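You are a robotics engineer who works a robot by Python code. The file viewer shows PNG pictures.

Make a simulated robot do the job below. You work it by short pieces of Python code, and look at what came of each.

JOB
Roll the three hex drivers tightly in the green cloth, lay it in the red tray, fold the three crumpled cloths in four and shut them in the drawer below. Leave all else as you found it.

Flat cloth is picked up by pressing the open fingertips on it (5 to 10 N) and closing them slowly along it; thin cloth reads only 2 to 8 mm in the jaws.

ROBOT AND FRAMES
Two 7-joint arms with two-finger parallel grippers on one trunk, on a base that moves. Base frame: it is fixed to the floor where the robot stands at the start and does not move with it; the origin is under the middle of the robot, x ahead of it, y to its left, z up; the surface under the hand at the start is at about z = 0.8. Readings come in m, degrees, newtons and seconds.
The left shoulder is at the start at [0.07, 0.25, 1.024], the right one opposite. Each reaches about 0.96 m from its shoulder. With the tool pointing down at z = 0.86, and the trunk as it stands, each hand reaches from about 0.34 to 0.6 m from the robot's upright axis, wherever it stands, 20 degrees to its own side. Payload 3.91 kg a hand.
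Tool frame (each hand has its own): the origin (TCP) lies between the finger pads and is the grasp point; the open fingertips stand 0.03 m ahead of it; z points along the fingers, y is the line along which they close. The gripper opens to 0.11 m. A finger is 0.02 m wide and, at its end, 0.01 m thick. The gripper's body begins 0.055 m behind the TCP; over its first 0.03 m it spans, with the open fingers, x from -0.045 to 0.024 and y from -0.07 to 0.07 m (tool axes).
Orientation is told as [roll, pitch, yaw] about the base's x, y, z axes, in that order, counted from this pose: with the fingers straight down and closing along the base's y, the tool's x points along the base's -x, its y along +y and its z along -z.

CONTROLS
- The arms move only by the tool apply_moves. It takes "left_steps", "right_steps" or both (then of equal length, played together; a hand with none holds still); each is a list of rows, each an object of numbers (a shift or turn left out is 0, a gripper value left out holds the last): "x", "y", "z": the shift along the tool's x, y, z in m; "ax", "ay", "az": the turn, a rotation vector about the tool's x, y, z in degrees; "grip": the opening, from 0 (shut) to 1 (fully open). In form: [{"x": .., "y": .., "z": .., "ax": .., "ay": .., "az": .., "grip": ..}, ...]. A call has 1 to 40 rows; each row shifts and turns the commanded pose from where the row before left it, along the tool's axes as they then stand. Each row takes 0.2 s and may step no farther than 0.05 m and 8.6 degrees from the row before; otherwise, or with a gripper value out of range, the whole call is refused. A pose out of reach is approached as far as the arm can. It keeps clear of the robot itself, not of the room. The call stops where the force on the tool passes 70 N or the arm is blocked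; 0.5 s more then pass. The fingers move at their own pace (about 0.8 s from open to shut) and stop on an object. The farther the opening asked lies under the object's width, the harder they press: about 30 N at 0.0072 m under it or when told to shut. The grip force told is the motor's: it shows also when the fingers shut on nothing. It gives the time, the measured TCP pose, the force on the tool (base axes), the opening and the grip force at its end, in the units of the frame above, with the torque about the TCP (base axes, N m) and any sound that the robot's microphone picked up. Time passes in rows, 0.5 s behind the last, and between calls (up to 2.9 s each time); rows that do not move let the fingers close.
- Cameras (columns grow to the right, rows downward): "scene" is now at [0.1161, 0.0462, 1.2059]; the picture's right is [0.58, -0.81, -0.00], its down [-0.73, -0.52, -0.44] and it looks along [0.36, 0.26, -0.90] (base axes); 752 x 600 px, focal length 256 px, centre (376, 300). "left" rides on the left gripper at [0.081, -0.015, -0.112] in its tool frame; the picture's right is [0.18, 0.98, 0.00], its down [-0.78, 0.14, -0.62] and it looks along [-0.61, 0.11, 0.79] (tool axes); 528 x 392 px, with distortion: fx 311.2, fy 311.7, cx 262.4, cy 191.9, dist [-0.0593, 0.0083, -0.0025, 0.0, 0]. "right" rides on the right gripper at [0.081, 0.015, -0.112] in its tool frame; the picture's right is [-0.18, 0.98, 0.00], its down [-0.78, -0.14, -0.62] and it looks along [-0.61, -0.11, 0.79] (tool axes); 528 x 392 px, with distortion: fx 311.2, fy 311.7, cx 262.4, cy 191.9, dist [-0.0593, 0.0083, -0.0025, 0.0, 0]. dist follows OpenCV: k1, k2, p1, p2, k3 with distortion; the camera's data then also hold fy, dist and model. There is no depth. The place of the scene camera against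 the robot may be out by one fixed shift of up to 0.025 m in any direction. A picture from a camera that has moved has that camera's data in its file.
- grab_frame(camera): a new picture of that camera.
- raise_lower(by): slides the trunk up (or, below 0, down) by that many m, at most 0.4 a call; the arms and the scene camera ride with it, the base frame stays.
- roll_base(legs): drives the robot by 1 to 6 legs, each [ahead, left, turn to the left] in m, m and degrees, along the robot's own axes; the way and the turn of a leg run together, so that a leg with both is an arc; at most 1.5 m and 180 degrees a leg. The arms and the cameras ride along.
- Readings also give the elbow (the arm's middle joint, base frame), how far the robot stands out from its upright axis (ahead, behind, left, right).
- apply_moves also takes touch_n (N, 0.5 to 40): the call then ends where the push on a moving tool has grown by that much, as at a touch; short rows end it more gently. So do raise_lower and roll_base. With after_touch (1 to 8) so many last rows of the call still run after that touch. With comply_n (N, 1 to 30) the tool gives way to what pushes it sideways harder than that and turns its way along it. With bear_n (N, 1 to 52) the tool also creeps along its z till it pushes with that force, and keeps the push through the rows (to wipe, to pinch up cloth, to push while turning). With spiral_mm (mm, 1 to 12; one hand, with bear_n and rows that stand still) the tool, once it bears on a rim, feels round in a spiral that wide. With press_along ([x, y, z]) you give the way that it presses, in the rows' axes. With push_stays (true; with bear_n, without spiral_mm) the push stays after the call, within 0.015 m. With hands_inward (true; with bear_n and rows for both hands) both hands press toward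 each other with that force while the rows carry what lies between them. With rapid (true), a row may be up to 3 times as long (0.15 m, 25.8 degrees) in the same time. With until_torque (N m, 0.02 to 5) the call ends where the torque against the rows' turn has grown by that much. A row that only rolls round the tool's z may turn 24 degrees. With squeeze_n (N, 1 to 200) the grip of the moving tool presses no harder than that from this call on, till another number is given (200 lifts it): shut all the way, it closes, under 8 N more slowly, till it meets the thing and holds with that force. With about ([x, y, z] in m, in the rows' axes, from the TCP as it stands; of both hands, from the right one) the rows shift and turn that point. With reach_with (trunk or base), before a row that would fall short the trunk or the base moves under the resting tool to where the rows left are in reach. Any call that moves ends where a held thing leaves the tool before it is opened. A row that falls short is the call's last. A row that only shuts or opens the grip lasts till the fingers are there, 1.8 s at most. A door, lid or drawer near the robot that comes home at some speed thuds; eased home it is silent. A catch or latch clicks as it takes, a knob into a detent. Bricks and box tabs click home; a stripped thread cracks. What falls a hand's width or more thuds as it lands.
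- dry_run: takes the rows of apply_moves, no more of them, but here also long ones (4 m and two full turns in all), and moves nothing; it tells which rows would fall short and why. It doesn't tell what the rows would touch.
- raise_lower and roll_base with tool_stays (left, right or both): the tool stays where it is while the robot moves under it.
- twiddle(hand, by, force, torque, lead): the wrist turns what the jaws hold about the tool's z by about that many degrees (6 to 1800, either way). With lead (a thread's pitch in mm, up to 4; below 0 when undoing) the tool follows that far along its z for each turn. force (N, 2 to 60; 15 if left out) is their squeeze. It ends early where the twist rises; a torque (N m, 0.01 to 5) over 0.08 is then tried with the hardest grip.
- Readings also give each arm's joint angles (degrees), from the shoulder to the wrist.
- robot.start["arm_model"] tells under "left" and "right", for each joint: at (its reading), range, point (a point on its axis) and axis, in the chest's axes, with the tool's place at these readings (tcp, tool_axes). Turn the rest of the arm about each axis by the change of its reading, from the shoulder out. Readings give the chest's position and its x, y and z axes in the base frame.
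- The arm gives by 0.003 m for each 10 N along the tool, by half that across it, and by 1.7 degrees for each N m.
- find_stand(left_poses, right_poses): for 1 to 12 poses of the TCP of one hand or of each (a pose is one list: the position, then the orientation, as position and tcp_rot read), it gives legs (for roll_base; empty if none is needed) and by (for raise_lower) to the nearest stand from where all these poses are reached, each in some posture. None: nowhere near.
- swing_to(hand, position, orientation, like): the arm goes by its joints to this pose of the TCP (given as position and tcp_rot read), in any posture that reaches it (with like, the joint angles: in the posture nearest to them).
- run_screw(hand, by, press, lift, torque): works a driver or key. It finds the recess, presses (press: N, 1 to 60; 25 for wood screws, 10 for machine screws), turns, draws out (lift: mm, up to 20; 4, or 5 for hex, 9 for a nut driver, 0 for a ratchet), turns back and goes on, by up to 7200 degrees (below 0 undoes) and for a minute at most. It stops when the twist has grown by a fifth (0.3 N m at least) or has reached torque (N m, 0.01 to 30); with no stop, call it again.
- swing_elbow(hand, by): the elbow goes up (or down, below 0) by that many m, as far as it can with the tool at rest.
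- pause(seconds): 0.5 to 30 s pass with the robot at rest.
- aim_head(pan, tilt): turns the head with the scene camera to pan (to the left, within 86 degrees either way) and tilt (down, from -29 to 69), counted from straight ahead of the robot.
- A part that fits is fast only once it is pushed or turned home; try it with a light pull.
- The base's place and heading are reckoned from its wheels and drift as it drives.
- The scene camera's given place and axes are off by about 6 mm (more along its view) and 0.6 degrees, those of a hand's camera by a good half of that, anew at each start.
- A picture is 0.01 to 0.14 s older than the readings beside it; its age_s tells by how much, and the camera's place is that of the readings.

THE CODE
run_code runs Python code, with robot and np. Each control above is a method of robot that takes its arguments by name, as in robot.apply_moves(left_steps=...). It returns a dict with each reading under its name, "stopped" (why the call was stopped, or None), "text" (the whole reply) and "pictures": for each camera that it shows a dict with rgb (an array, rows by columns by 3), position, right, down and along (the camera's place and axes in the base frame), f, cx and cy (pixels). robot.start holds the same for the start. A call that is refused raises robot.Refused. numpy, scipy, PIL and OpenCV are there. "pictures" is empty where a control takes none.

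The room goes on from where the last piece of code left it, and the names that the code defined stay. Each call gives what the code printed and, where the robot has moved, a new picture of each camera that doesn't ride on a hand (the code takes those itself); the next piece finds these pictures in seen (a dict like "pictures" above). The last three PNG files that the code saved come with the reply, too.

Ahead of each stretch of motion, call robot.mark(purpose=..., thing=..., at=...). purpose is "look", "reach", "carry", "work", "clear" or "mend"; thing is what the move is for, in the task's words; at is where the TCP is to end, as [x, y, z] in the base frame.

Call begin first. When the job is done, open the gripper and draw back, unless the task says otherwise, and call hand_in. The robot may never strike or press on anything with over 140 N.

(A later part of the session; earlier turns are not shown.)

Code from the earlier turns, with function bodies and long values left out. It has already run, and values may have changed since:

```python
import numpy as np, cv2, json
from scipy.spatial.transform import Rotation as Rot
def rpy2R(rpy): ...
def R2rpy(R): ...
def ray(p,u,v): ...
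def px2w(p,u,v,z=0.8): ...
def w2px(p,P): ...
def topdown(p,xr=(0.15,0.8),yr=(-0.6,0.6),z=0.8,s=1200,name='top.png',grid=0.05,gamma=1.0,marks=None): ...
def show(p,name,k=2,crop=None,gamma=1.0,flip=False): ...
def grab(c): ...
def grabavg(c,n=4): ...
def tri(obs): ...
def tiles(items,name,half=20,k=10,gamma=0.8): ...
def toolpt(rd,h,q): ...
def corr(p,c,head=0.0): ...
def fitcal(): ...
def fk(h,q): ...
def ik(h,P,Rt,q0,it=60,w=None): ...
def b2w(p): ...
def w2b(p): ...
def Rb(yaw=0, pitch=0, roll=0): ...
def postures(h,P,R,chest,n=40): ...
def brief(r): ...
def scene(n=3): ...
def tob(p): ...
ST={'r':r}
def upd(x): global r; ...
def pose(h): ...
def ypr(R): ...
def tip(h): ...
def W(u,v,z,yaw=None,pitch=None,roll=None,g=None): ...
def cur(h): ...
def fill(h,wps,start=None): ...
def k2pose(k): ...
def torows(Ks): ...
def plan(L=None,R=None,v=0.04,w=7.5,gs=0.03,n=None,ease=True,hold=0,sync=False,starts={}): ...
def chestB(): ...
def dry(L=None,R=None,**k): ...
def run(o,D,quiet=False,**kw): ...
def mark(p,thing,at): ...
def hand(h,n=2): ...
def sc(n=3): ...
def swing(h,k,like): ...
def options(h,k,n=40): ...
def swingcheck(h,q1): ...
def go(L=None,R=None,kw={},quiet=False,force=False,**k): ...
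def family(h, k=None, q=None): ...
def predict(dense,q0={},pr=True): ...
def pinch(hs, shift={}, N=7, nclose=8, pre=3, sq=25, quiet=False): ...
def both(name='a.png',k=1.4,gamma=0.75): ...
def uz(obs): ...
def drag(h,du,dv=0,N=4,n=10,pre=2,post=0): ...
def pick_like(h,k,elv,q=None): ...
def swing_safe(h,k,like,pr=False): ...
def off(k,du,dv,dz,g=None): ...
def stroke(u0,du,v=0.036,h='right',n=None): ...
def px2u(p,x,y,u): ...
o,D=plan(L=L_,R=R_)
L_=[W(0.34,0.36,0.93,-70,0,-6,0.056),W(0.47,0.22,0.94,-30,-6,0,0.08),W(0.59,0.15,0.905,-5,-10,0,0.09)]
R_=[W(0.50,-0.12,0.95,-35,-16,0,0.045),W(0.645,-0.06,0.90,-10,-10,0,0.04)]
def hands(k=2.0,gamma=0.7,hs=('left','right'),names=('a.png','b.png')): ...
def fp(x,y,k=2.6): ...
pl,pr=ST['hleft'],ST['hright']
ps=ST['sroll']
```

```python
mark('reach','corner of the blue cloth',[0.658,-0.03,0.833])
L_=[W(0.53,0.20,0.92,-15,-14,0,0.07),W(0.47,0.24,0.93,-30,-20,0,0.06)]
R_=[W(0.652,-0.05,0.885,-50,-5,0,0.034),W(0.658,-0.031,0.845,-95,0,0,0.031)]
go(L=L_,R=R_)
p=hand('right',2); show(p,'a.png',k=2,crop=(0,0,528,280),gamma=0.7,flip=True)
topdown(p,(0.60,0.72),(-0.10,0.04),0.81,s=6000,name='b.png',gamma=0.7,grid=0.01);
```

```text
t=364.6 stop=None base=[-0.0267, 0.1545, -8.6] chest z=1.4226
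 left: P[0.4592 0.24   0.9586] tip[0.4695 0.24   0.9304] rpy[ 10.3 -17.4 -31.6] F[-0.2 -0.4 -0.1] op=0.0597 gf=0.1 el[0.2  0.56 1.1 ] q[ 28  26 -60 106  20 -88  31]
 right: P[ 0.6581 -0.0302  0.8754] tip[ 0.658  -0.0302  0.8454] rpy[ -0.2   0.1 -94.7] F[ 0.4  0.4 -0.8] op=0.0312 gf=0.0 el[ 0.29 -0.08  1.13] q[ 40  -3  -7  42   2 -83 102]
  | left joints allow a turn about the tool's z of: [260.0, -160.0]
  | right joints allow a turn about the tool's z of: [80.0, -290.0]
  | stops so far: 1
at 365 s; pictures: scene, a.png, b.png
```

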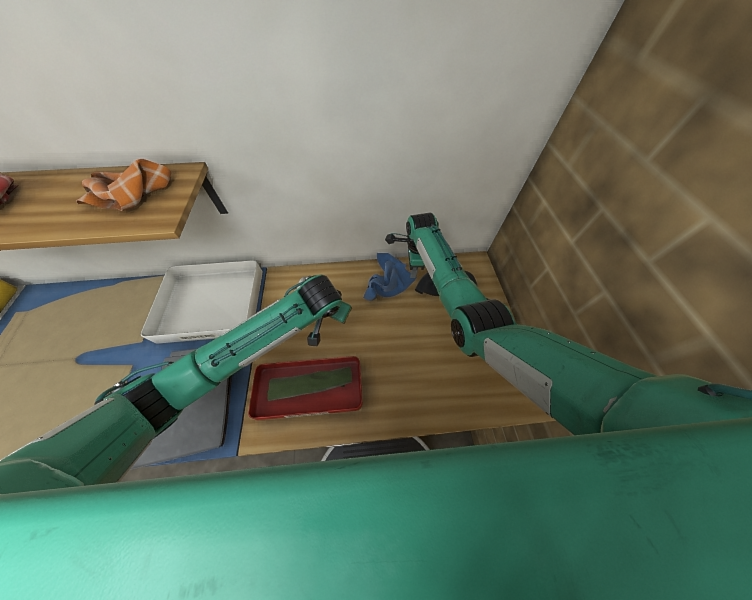

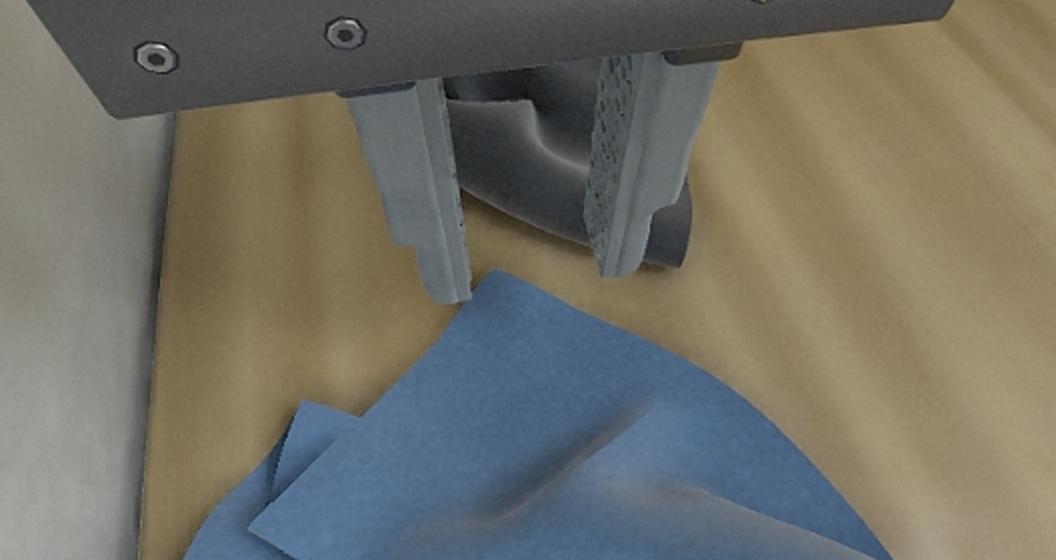

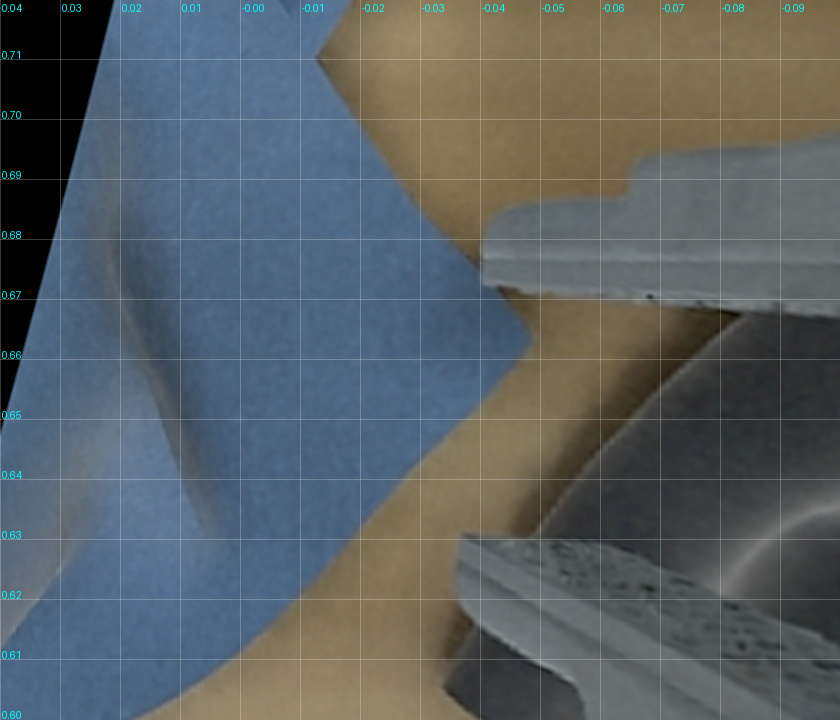

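```python
go(R=[W(0.6625,-0.030,0.8045,-92,0,0,0.031)],v=0.015,quiet=True)
mark('work','pinch the corner of the blue cloth',[0.6625,-0.03,0.832])
pinch(['right'],nclose=6,pre=3)
p=hand('right',2); show(p,'a.png',k=2,crop=(0,0,528,280),gamma=0.7,flip=True)
```

```text
t=374.7 stop=None base=[-0.0267, 0.1545, -8.6] chest z=1.4228
 left: P[0.4592 0.2403 0.9583] tip[0.4696 0.2402 0.9301] rpy[ 10.3 -17.4 -31.6] F[-0.3 -0.6 -0.2] op=0.0597 gf=0.1 el[0.2  0.56 1.11] q[ 28  26 -60 106  20 -88  30]
 right: P[ 0.6638 -0.0291  0.8314] tip[ 0.6641 -0.029   0.8014] rpy[  0.4   0.2 -92.2] F[-0.3  0.7  7.2] op=0.0 gf=8.9 el[ 0.32 -0.07  1.16] q[ 46  -4  -7  26   3 -71  99]
  | right joints allow a turn about the tool's z of: [80.0, -280.0]
  | stops so far: 1
at 375 s; pictures: scene, a.png
```

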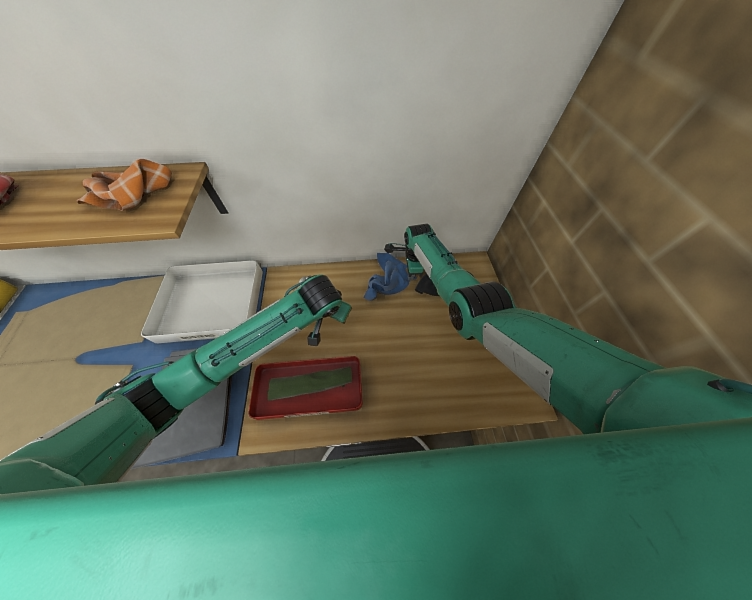

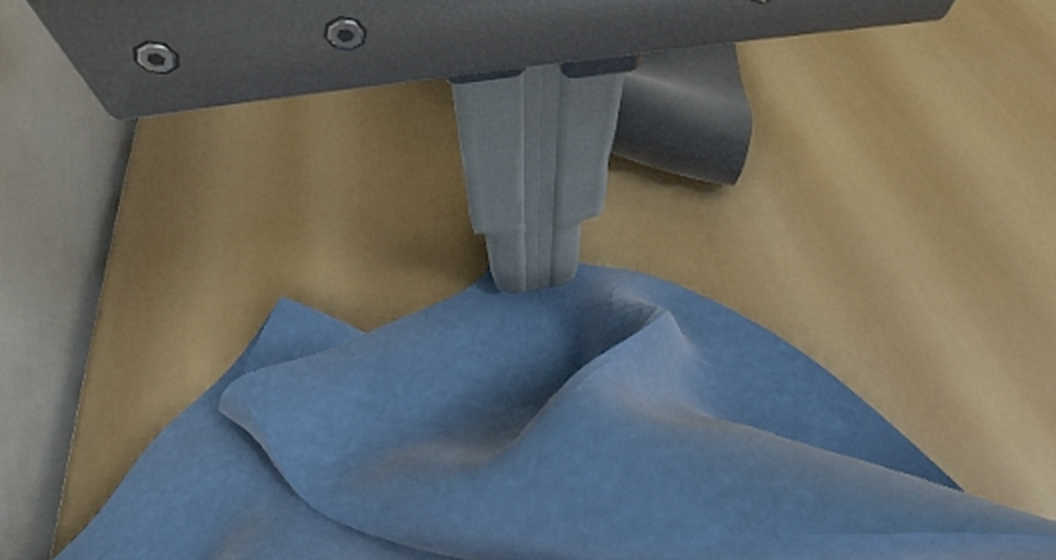

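```python
mark('mend','corner of the blue cloth',[0.655,-0.02,0.86])
go(R=[W(0.664,-0.029,0.812,-92,0,0,0.0),W(0.657,-0.022,0.835,-92,0,0,0.04)],v=0.02,kw=dict(squeeze_n=200))
p=hand('right',2); show(p,'a.png',k=2,crop=(0,0,528,280),gamma=0.7,flip=True)
topdown(p,(0.59,0.72),(-0.08,0.06),0.804,s=6000,name='b.png',gamma=0.7,grid=0.01);
```

```text
t=376.5 stop=None base=[-0.0267, 0.1545, -8.6] chest z=1.4227
 left: P[0.4597 0.24   0.9582] tip[0.47 0.24 0.93] rpy[ 10.3 -17.4 -31.6] F[-0.2 -0.3 -0.3] op=0.0597 gf=0.0 el[0.2  0.56 1.11] q[ 28  26 -60 106  20 -88  30]
 right: P[ 0.6563 -0.0227  0.8621] tip[ 0.6561 -0.0228  0.8321] rpy[ -0.2  -0.2 -92.1] F[ 0.1 -0.1 -0.3] op=0.0402 gf=0.0 el[ 0.29 -0.07  1.13] q[ 41  -4  -8  40   2 -81 100]
  | right joints allow a turn about the tool's z of: [80.0, -290.0]
  | stops so far: 1
at 377 s; pictures: scene, a.png, b.png
```

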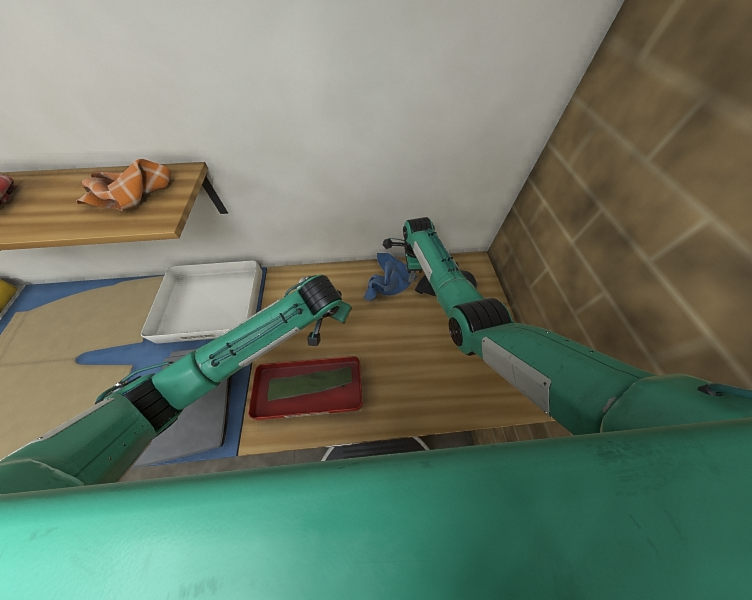

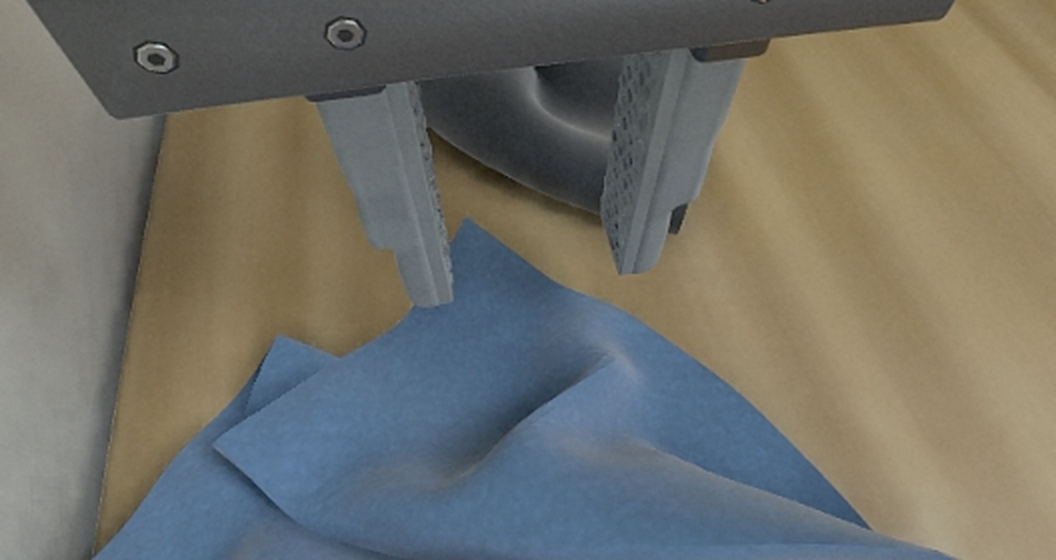

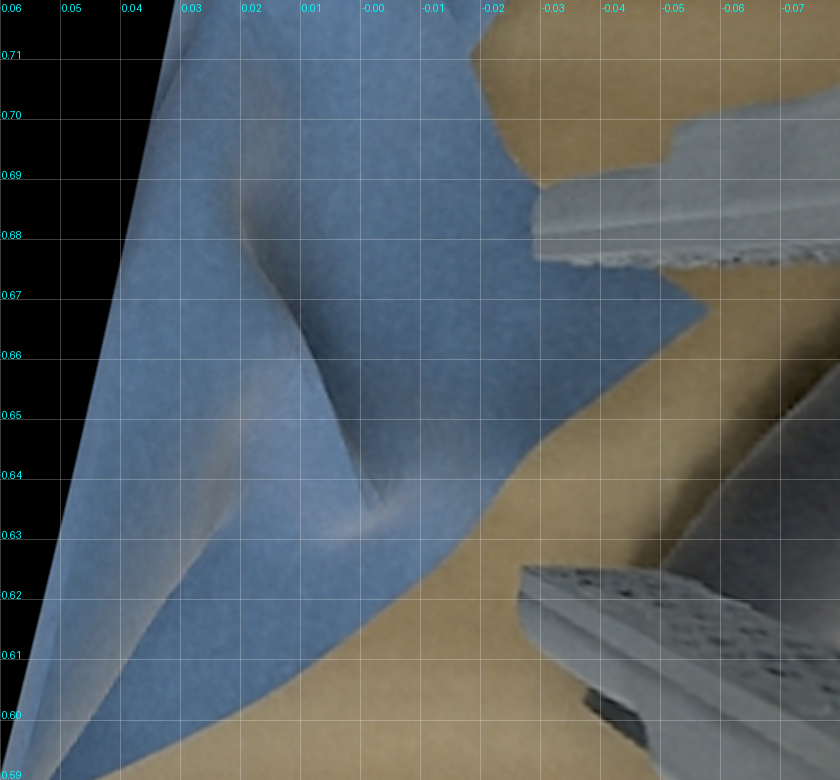

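```python
def lean(yaw,a):
    # yaw, then lean by a about the closing line (a<0: wrist toward the camera side)
    ax=np.array([-np.sin(np.radians(yaw)),np.cos(np.radians(yaw)),0])
    R=Rot.from_rotvec(np.radians(a)*ax).as_matrix()@Rb(yaw)
    y=np.array(ypr(R)); y[0]+=360*np.round((yaw-y[0])/360); return y
o_=lean(-37,-8); print(o_)
go(R=[W(0.672,-0.027,0.830,*lean(-50,-6),0.036),W(0.6775,-0.028,0.815,*o_,0.035),W(0.6775,-0.028,0.8055,*o_,0.035)],v=0.02,quiet=True)
p=hand('right',2); show(p,'b.png',k=2,crop=(0,0,528,280),gamma=0.7,flip=True)
mark('work','pinch the corner of the blue cloth',[0.675,-0.026,0.832])
pinch(['right'],nclose=7,pre=3)
p=hand('right',2); show(p,'a.png',k=2,crop=(0,0,528,280),gamma=0.7,flip=True)
```

```text
[-36.73105493  -6.40412658  -4.80452044]
t=383.1 stop=None base=[-0.0267, 0.1545, -8.6] chest z=1.4228
 left: P[0.4594 0.2403 0.9581] tip[0.4698 0.2402 0.9299] rpy[ 10.3 -17.4 -31.6] F[-0.3 -0.5 -0.2] op=0.0597 gf=0.1 el[0.2  0.56 1.11] q[ 28  26 -60 106  20 -88  30]
 right: P[ 0.6762 -0.0244  0.8321] tip[ 0.6797 -0.0268  0.8024] rpy[  0.3  -8.2 -36.7] F[0.3 0.6 6.7] op=0.0021 gf=28.1 el[ 0.31 -0.08  1.15] q[ 44  -2 -19  30   5 -68  51]
  | right joints allow a turn about the tool's z of: [130.0, -230.0]
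  | stops so far: 1
at 383 s; pictures: scene, b.png, a.png
```

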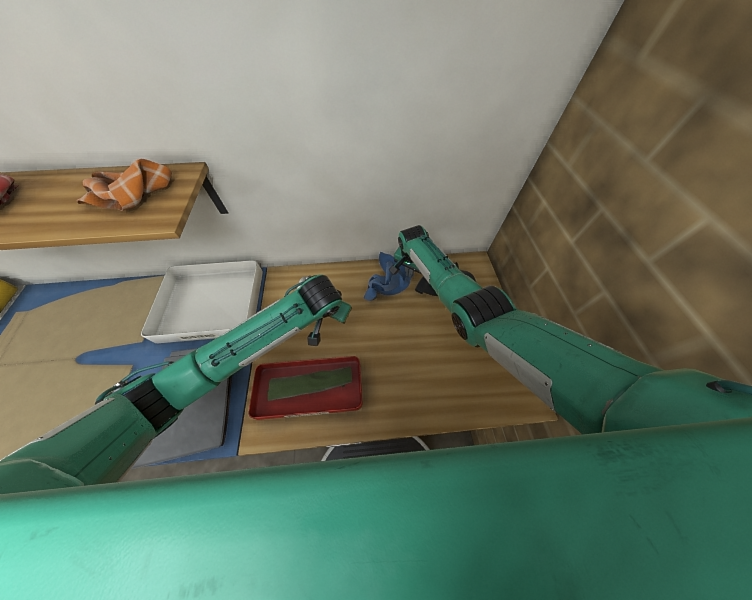

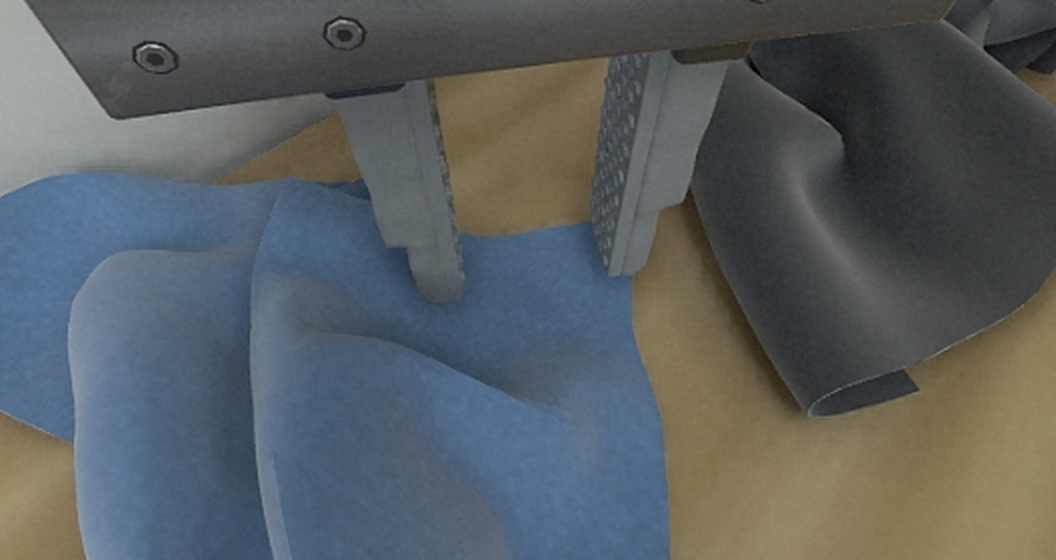

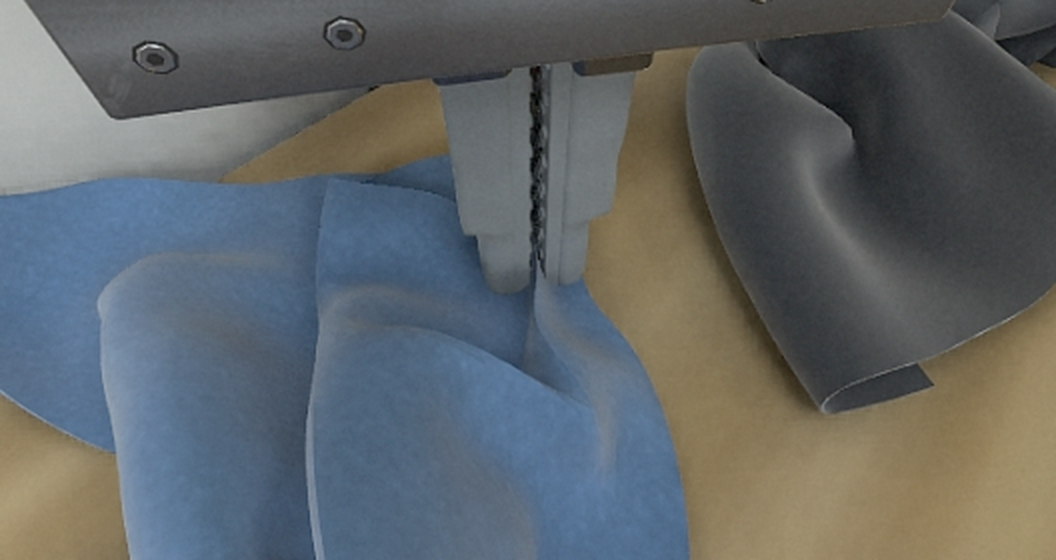

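```python
R_=[W(0.655,-0.015,0.87,-36,-12,-3),W(0.58,-0.005,1.02,-30,-35,3),W(0.51,0.0,1.17,-25,-62,10)]
L_=[W(0.45,0.25,0.95,-45,-22,-15,0.06),W(0.42,0.22,0.99,-60,-25,-40,0.06)]
o,D=plan(L=L_,R=R_); print(robot.dry_run(**o)['text']); predict(D);
```

```text
every row is in reach
 model left err 0.0001 elbow v 0.56 0.68 zmin 1.11 j6 87 end [0.15 0.68 1.17] [ 26.  46. -61. 118.  47. -42. -10.]
 model right err 0.0001 elbow v -0.2 -0.07 zmin 1.04 j6 85 end [ 0.08 -0.2   1.04] [  6.  15. -21. 134.  -0. -73.  49.]
  shelf distance 0.223
at 383 s; pictures: scene
```

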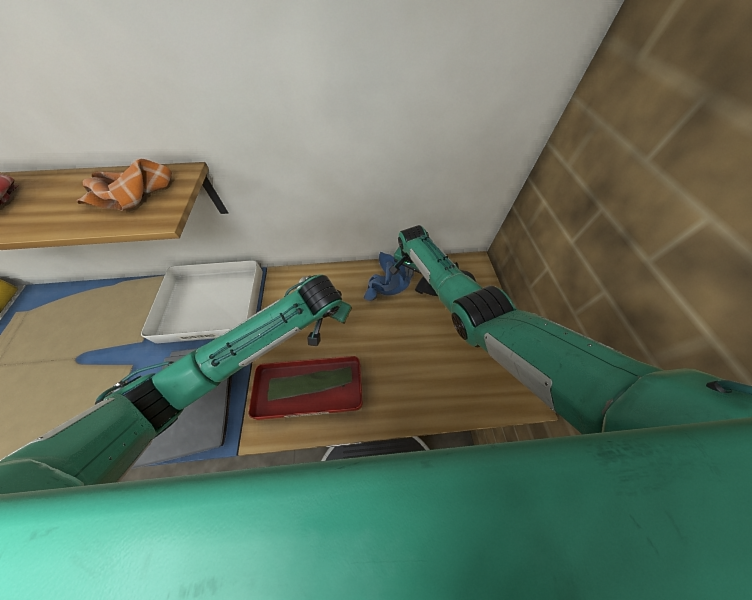

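```python
mark('work','hang out the blue cloth by a corner',[0.485,0.0,1.185])
go(L=L_,R=R_,v=0.035,hold=3)
def look3(crop=(330,200,480,360),gamma=0.7,k=5):
    p=sc(2); ST['s']=p; show(p,'c.png',k=k,crop=crop,gamma=gamma)
    hands(2.0,gamma)
look3()
```

```text
t=386.4 stop=None base=[-0.0267, 0.1545, -8.6] chest z=1.4222
 left: P[0.4112 0.239  1.0108] tip[0.4209 0.2198 0.9898] rpy[  5.8 -45.4 -71.3] F[-0.5 -0.1 -0.1] op=0.0597 gf=0.0 el[0.15 0.67 1.16] q[ 26  46 -60 118  47 -43 -10]
 right: P[ 0.4838 -0.0047  1.1821] tip[5.098e-01 3.000e-04 1.168e+00] rpy[ 43.3 -49.7 -40.1] F[ 1.5 -1.3 -0.8] op=0.0021 gf=28.8 el[ 0.08 -0.2   1.04] q[  6  15 -21 134   0 -74  49]
  | left joints allow a turn about the tool's z of: [280.0, -230.0]
  | right joints allow a turn about the tool's z of: [60.0, -330.0]
  | stops so far: 1
at 388 s; pictures: scene, c.png, a.png, b.png
```

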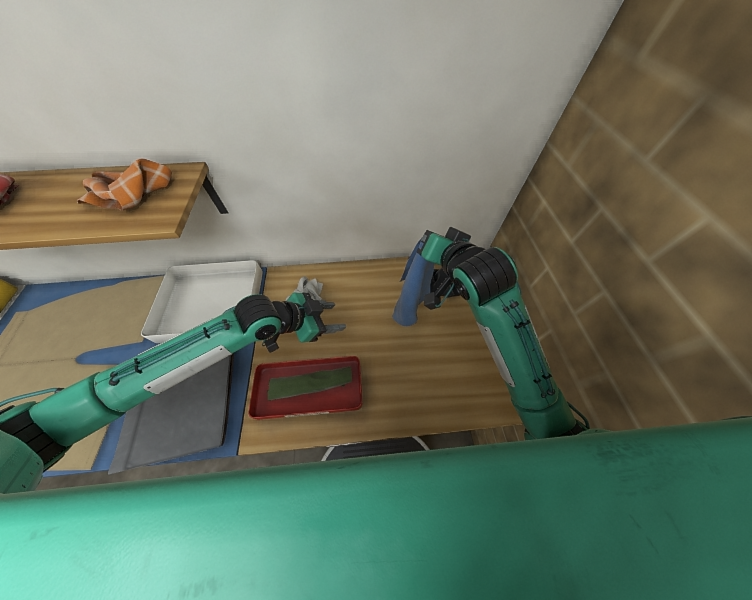

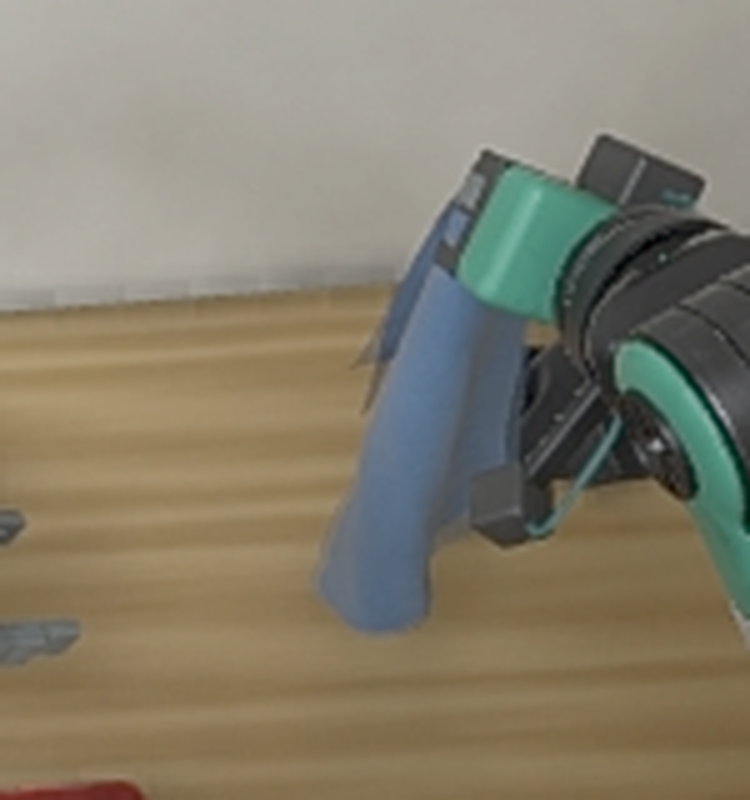

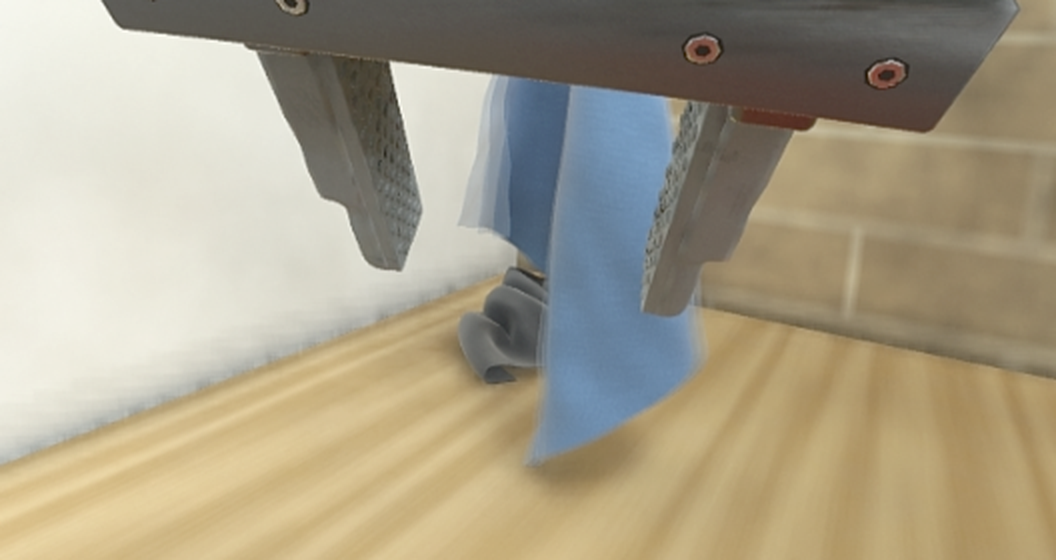

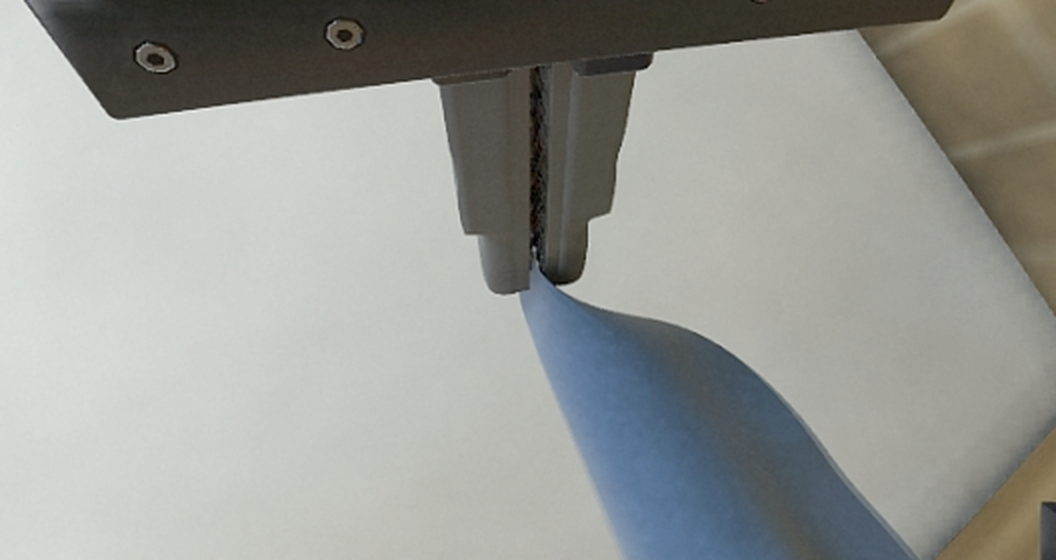

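```python
ps=sc(1); pl=hand('left',1); pl2=hand('left',1)
print(np.abs(pl['rgb'].astype(int)-pl2['rgb']).mean())
show(ps,'c.png',k=7,crop=(370,220,470,340),gamma=0.7)
show(pl,'a.png',k=4,crop=(140,20,360,260),gamma=0.7,flip=True)
show(pl2,'b.png',k=4,crop=(140,20,360,260),gamma=0.7,flip=True)
```

```text
9.316437654607297
at 391 s; pictures: c.png, a.png, b.png
```

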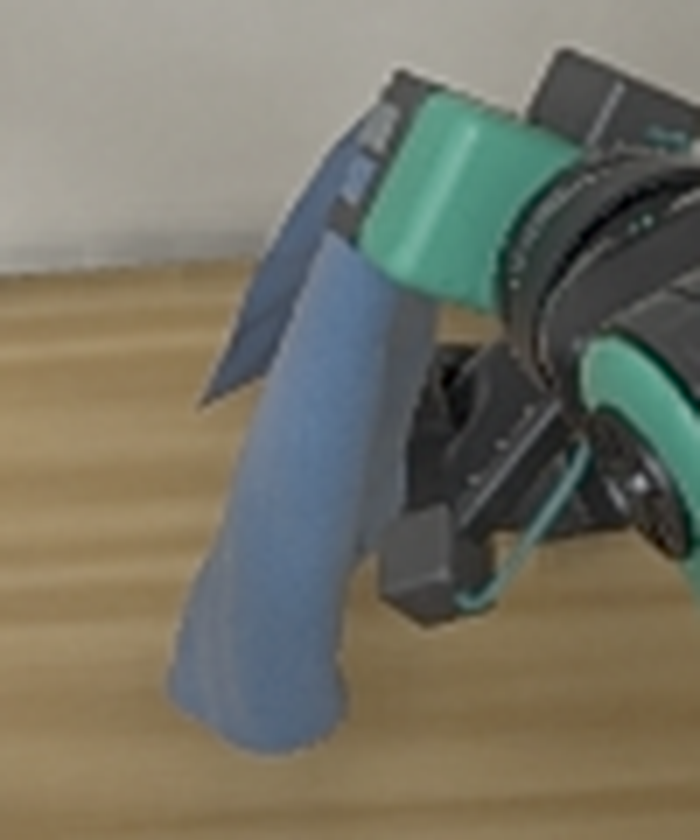

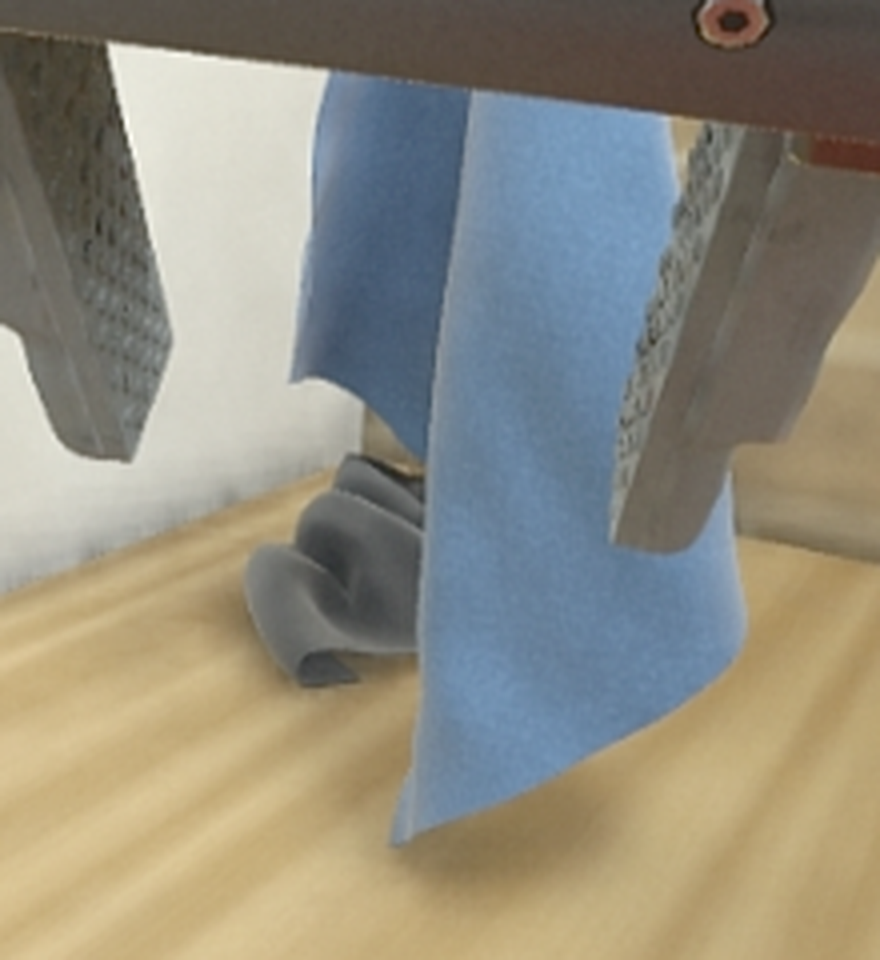

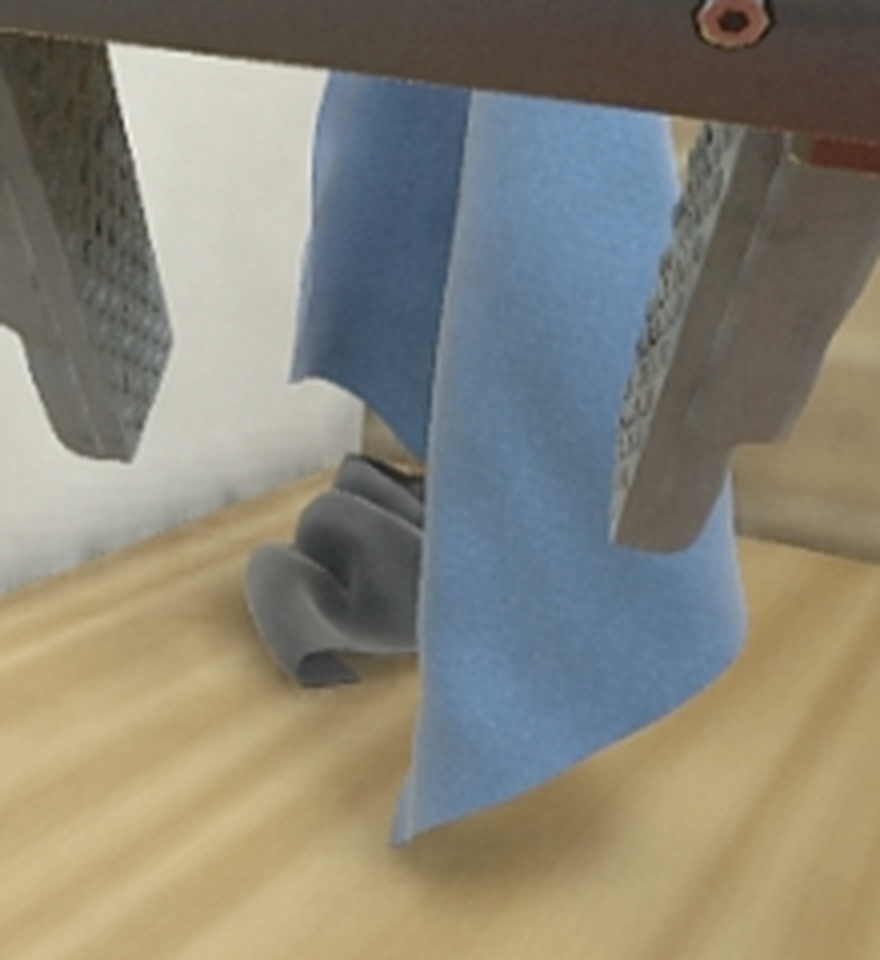

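```python
def fc(x,y,k,crop): return crop[2]-x/k,crop[3]-y/k
def nc(x,y,k,crop): return crop[0]+x/k,crop[1]+y/k
cl=(140,20,360,260); cs=(370,220,470,340)
X,e=tri([(pl,*fc(290,383,4,cl)),(ps,*nc(198,408,7,cs))]); print('adjacent',X,e,np.linalg.norm(X-tip('right')))
Y,e=tri([(pl,*fc(390,845,4,cl)),(ps,*nc(168,690,7,cs))]); print('lowest',Y,e,np.linalg.norm(Y-tip('right')))
print(pl['position'],ps['position'],tip('right'))
def epi(p1,x,y,p2,zs):
    return [np.round(w2px(p2,px2w(p1,x,y,z)),1) for z in zs]
# points on the lower edge near the corner
for xy in [(330,378),(380,410),(425,455),(305,250),(315,150)]:
    print(xy,[(z,np.round(px2w(pl,*fc(*xy,4,cl),z),3)) for z in (0.90,0.93)])
```

```text
adjacent [0.55756442 0.03888577 0.95035207] [array([-0.7, -0.4]), array([-0.2, -0.3])] 0.22612525779114856
lowest [0.49616469 0.05412061 0.81858045] [array([-6.3, -4.6]), array([-0.7, -2.6])] 0.35378674342672406
[0.34259389 0.35903449 1.0305    ] [0.09288211 0.15590985 1.58630926] [5.09812371e-01 2.70952130e-04 1.16797852e+00]
(330, 378) [(0.9, array([ 0.689, -0.191,  0.9  ])), (0.93, array([ 0.609, -0.065,  0.93 ]))]
(380, 410) [(0.9, array([ 0.63 , -0.144,  0.9  ])), (0.93, array([ 0.564, -0.029,  0.93 ]))]
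(425, 455) [(0.9, array([ 0.574, -0.085,  0.9  ])), (0.93, array([0.521, 0.017, 0.93 ]))]
(305, 250) [(0.9, array([ 1.086, -0.758,  0.9  ])), (0.93, array([ 0.915, -0.501,  0.93 ]))]
(315, 150) [(0.9, array([ 4.626, -6.137,  0.9  ])), (0.93, array([ 3.641, -4.643,  0.93 ]))]
at 391 s; pictures: none, as the robot has not moved
```

```python
def curve3(p1,pts1,p2,pts2,n=8):
    # 3D points of an edge traced in two pictures
    def dens(P,m=200):
        P=np.array(P,float); s=np.r_[0,np.cumsum(np.linalg.norm(np.diff(P,axis=0),axis=1))]; t=np.linspace(0,s[-1],m)
        return np.c_[np.interp(t,s,P[:,0]),np.interp(t,s,P[:,1])]
    A=dens(pts1,n); B=dens(pts2); out=[]
    o1=np.array(p1['position']); o2=np.array(p2['position'])
    D2=np.array([ray(p2,*b) for b in B]); D2/=np.linalg.norm(D2,axis=1)[:,None]
    for a in A:
        d=ray(p1,*a); nrm=np.cross(d,o2-o1); nrm/=np.linalg.norm(nrm); e=np.abs(D2@nrm); j=e.argmin()
        out.append(np.r_[tri([(p1,*a),(p2,*B[j])])[0],e[j]*300])
    return np.array(out)
print(curve3(ps,[nc(*x,7,cs) for x in [(198,408),(230,392),(262,378)]],pl,[fc(*x,4,cl) for x in [(290,383),(310,376),(340,385),(380,410),(425,455)]],5).round(3))
print(curve3(pl,[fc(*x,4,cl) for x in [(290,383),(303,280),(312,180),(318,110),(330,72)]],ps,[nc(*x,7,cs) for x in [(198,408),(232,335),(255,270),(295,185),(330,135),(365,105)]],6).round(3))
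```

```text
[[0.555 0.039 0.953 0.052]
 [0.56  0.031 0.951 0.041]
 [0.565 0.023 0.949 0.034]
 [0.569 0.015 0.947 0.008]
 [0.573 0.007 0.946 0.043]]
[[0.561 0.036 0.95  0.07 ]
 [0.562 0.031 0.969 0.081]
 [0.564 0.026 0.989 0.007]
 [0.565 0.023 1.009 0.043]
 [0.567 0.019 1.029 0.072]
 [0.564 0.017 1.049 0.036]]
at 391 s; pictures: none, as the robot has not moved
```

```python
def Rl(yaw,a):
    ax=np.array([-np.sin(np.radians(yaw)),np.cos(np.radians(yaw)),0])
    return Rot.from_rotvec(np.radians(a)*ax).as_matrix()@Rb(yaw)
print(lean(-63,-75),lean(-63,-60),cur('left'))
T=np.array([0.566,0.022,0.957]); z_=Rl(-63,-75)[:,2]; print(z_)
A=T-0.055*z_
L_=[W(0.485,0.15,0.985,*lean(-66,-62),0.05),W(*A,*lean(-63,-75),0.042)]
o,D=plan(L=L_); print(robot.dry_run(**o)['text']); predict(D);
```

```text
[-26.92879228 -59.45052132 -59.38921726] [-44.45939762 -38.1791955  -50.50087389] [  0.42090174   0.21983724   0.98984324 -59.79753625 -24.80394386
 -39.68644538   0.06      ]
[ 0.43852115 -0.86064621 -0.25881905]
every row is in reach
 model left err 0.0002 elbow v 0.54 0.67 zmin 1.1 j6 43 end [0.22 0.54 1.1 ] [ 31.  23. -64.  84.  98. -11. -62.]
  shelf distance 0.211
at 391 s; pictures: scene
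```

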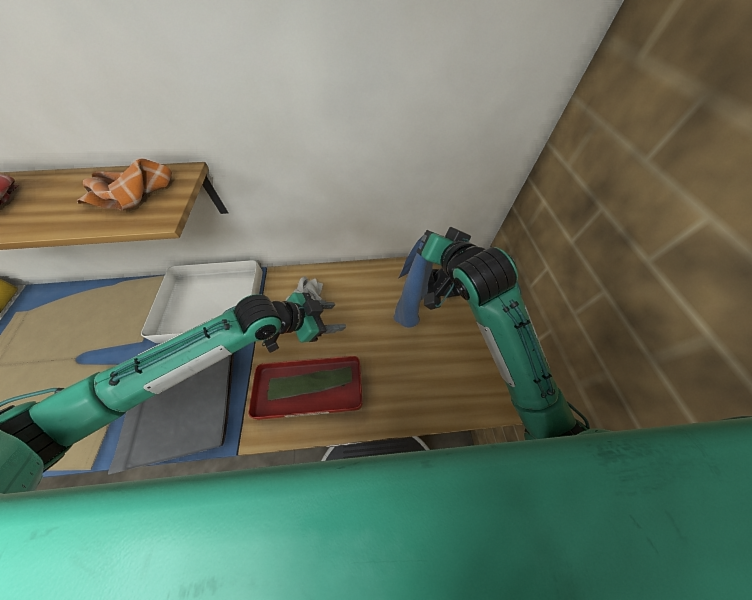

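```python
mark('reach','second corner of the blue cloth',[0.553,0.047,0.968])
z_=Rl(-63,-68)[:,2]; A=T-0.05*z_
go(L=[W(0.485,0.15,0.99,*lean(-66,-58),0.05),W(*A,*lean(-63,-68),0.042)])
ps=sc(1); pl=hand('left',1)
cs=(350,220,470,340)
show(ps,'c.png',k=7,crop=cs,gamma=0.7)
show(pl,'a.png',k=3,crop=(100,0,430,270),gamma=0.7,flip=True)
```

```text
t=392.6 stop=None base=[-0.0267, 0.1545, -8.6] chest z=1.4222
 left: P[0.5307 0.0871 0.9875] tip[0.5433 0.0622 0.9764] rpy[ -0.2 -68.2 -63. ] F[-0.4 -0.2  0.1] op=0.0417 gf=0.2 el[0.23 0.54 1.11] q[ 32  23 -64  88  64 -18 -28]
 right: P[ 0.4836 -0.005   1.1819] tip[0.5095 0.     1.1678] rpy[ 43.3 -49.7 -40.1] F[ 0.9 -1.6 -0.9] op=0.0021 gf=28.5 el[ 0.08 -0.2   1.04] q[  6  15 -21 134   0 -74  49]
  | left joints allow a turn about the tool's z of: [330.0, -200.0]
  | stops so far: 1
at 393 s; pictures: scene, c.png, a.png
```

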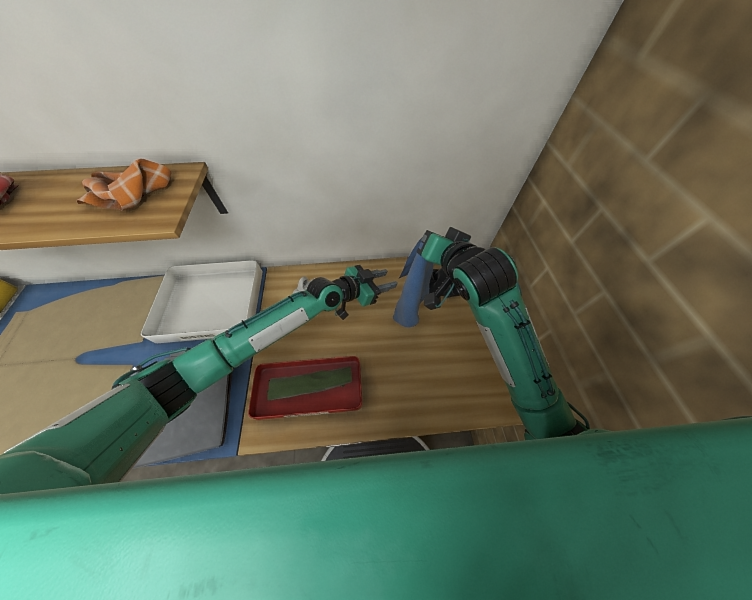

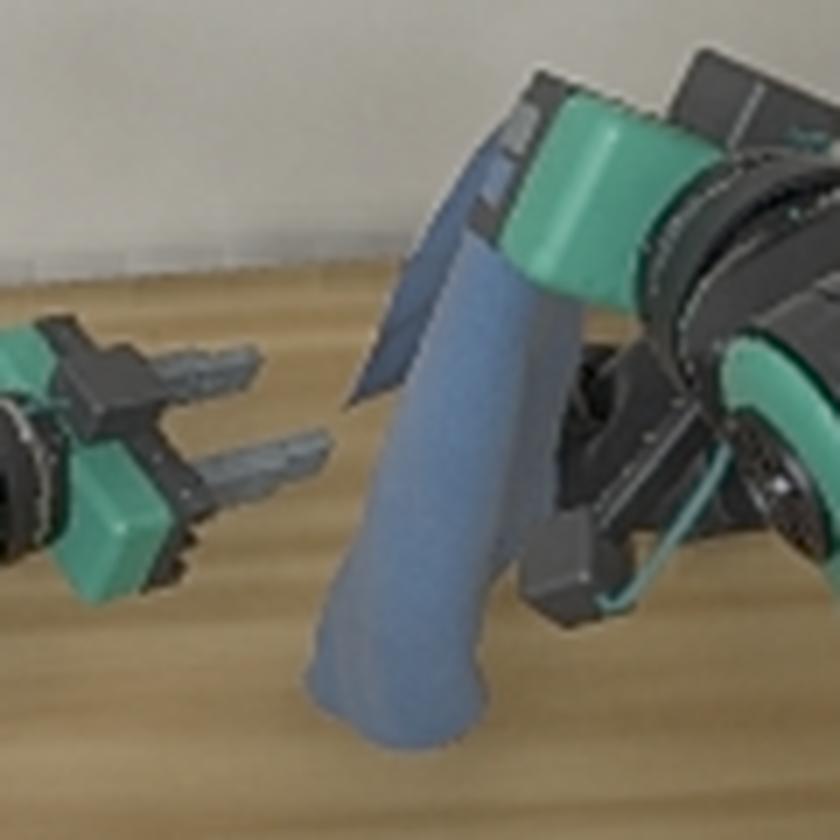

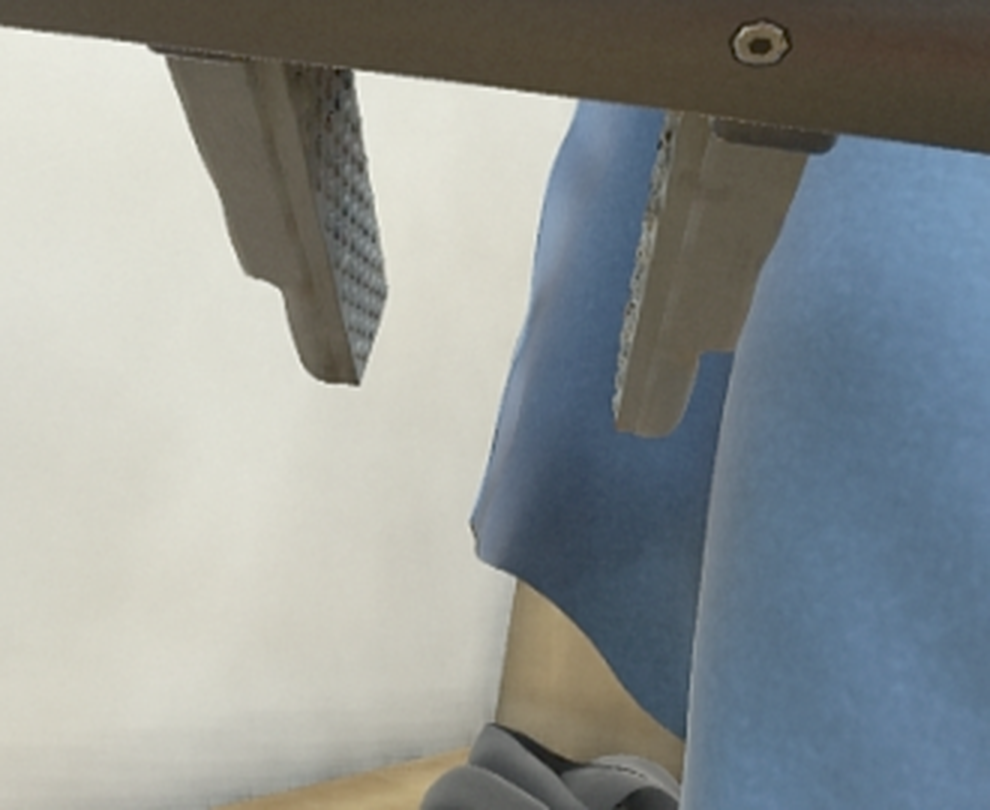

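```python
cl=(100,0,430,270)
X,e=tri([(pl,*fc(472,522,3,cl)),(ps,*nc(343,408,7,cs))]); print(X,e)
def intool(h,X):
    P,R=pose(h); return R.T@(X-P)-[0,0,0.03]
print('in tool (from tips)',intool('left',X))
T=X+0.016*np.array([0.45,-0.87,-0.19])+0.008*np.array([0.1,-0.22,0.97]); print(T)
go(L=[W(*T)],v=0.02,quiet=True)
pl=hand('left',1); show(pl,'b.png',k=3,crop=cl,gamma=0.7,flip=True)
go(L=[W(*T,g=0.0)],n=2,ease=False,hold=2,kw=dict(squeeze_n=25))
pl=hand('left',1); show(pl,'a.png',k=3,crop=cl,gamma=0.7,flip=True)
```

```text
[0.55913755 0.03592712 0.94811094] [array([-1.5, -1.1]), array([-0.2, -0.3])]
in tool (from tips) [0.0148511  0.00234929 0.03892662]
[0.56713755 0.02024712 0.95283094]
t=397.0 stop=None base=[-0.0267, 0.1545, -8.6] chest z=1.4222
 left: P[0.5548 0.0455 0.964 ] tip[0.5673 0.0206 0.9529] rpy[ -0.2 -68.2 -63. ] F[-0.6  0.   0.2] op=0.0018 gf=29.8 el[0.25 0.49 1.11] q[ 36  16 -68  77  71 -15 -34]
 right: P[ 0.4837 -0.0053  1.1818] tip[ 5.0970e-01 -3.0000e-04  1.1677e+00] rpy[ 43.3 -49.7 -40.1] F[ 1.1 -1.7 -0.9] op=0.0021 gf=28.9 el[ 0.08 -0.2   1.04] q[  6  15 -21 134   0 -74  49]
  | left joints allow a turn about the tool's z of: [340.0, -200.0]
  | stops so far: 1
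at 397 s; pictures: scene, b.png, a.png
```

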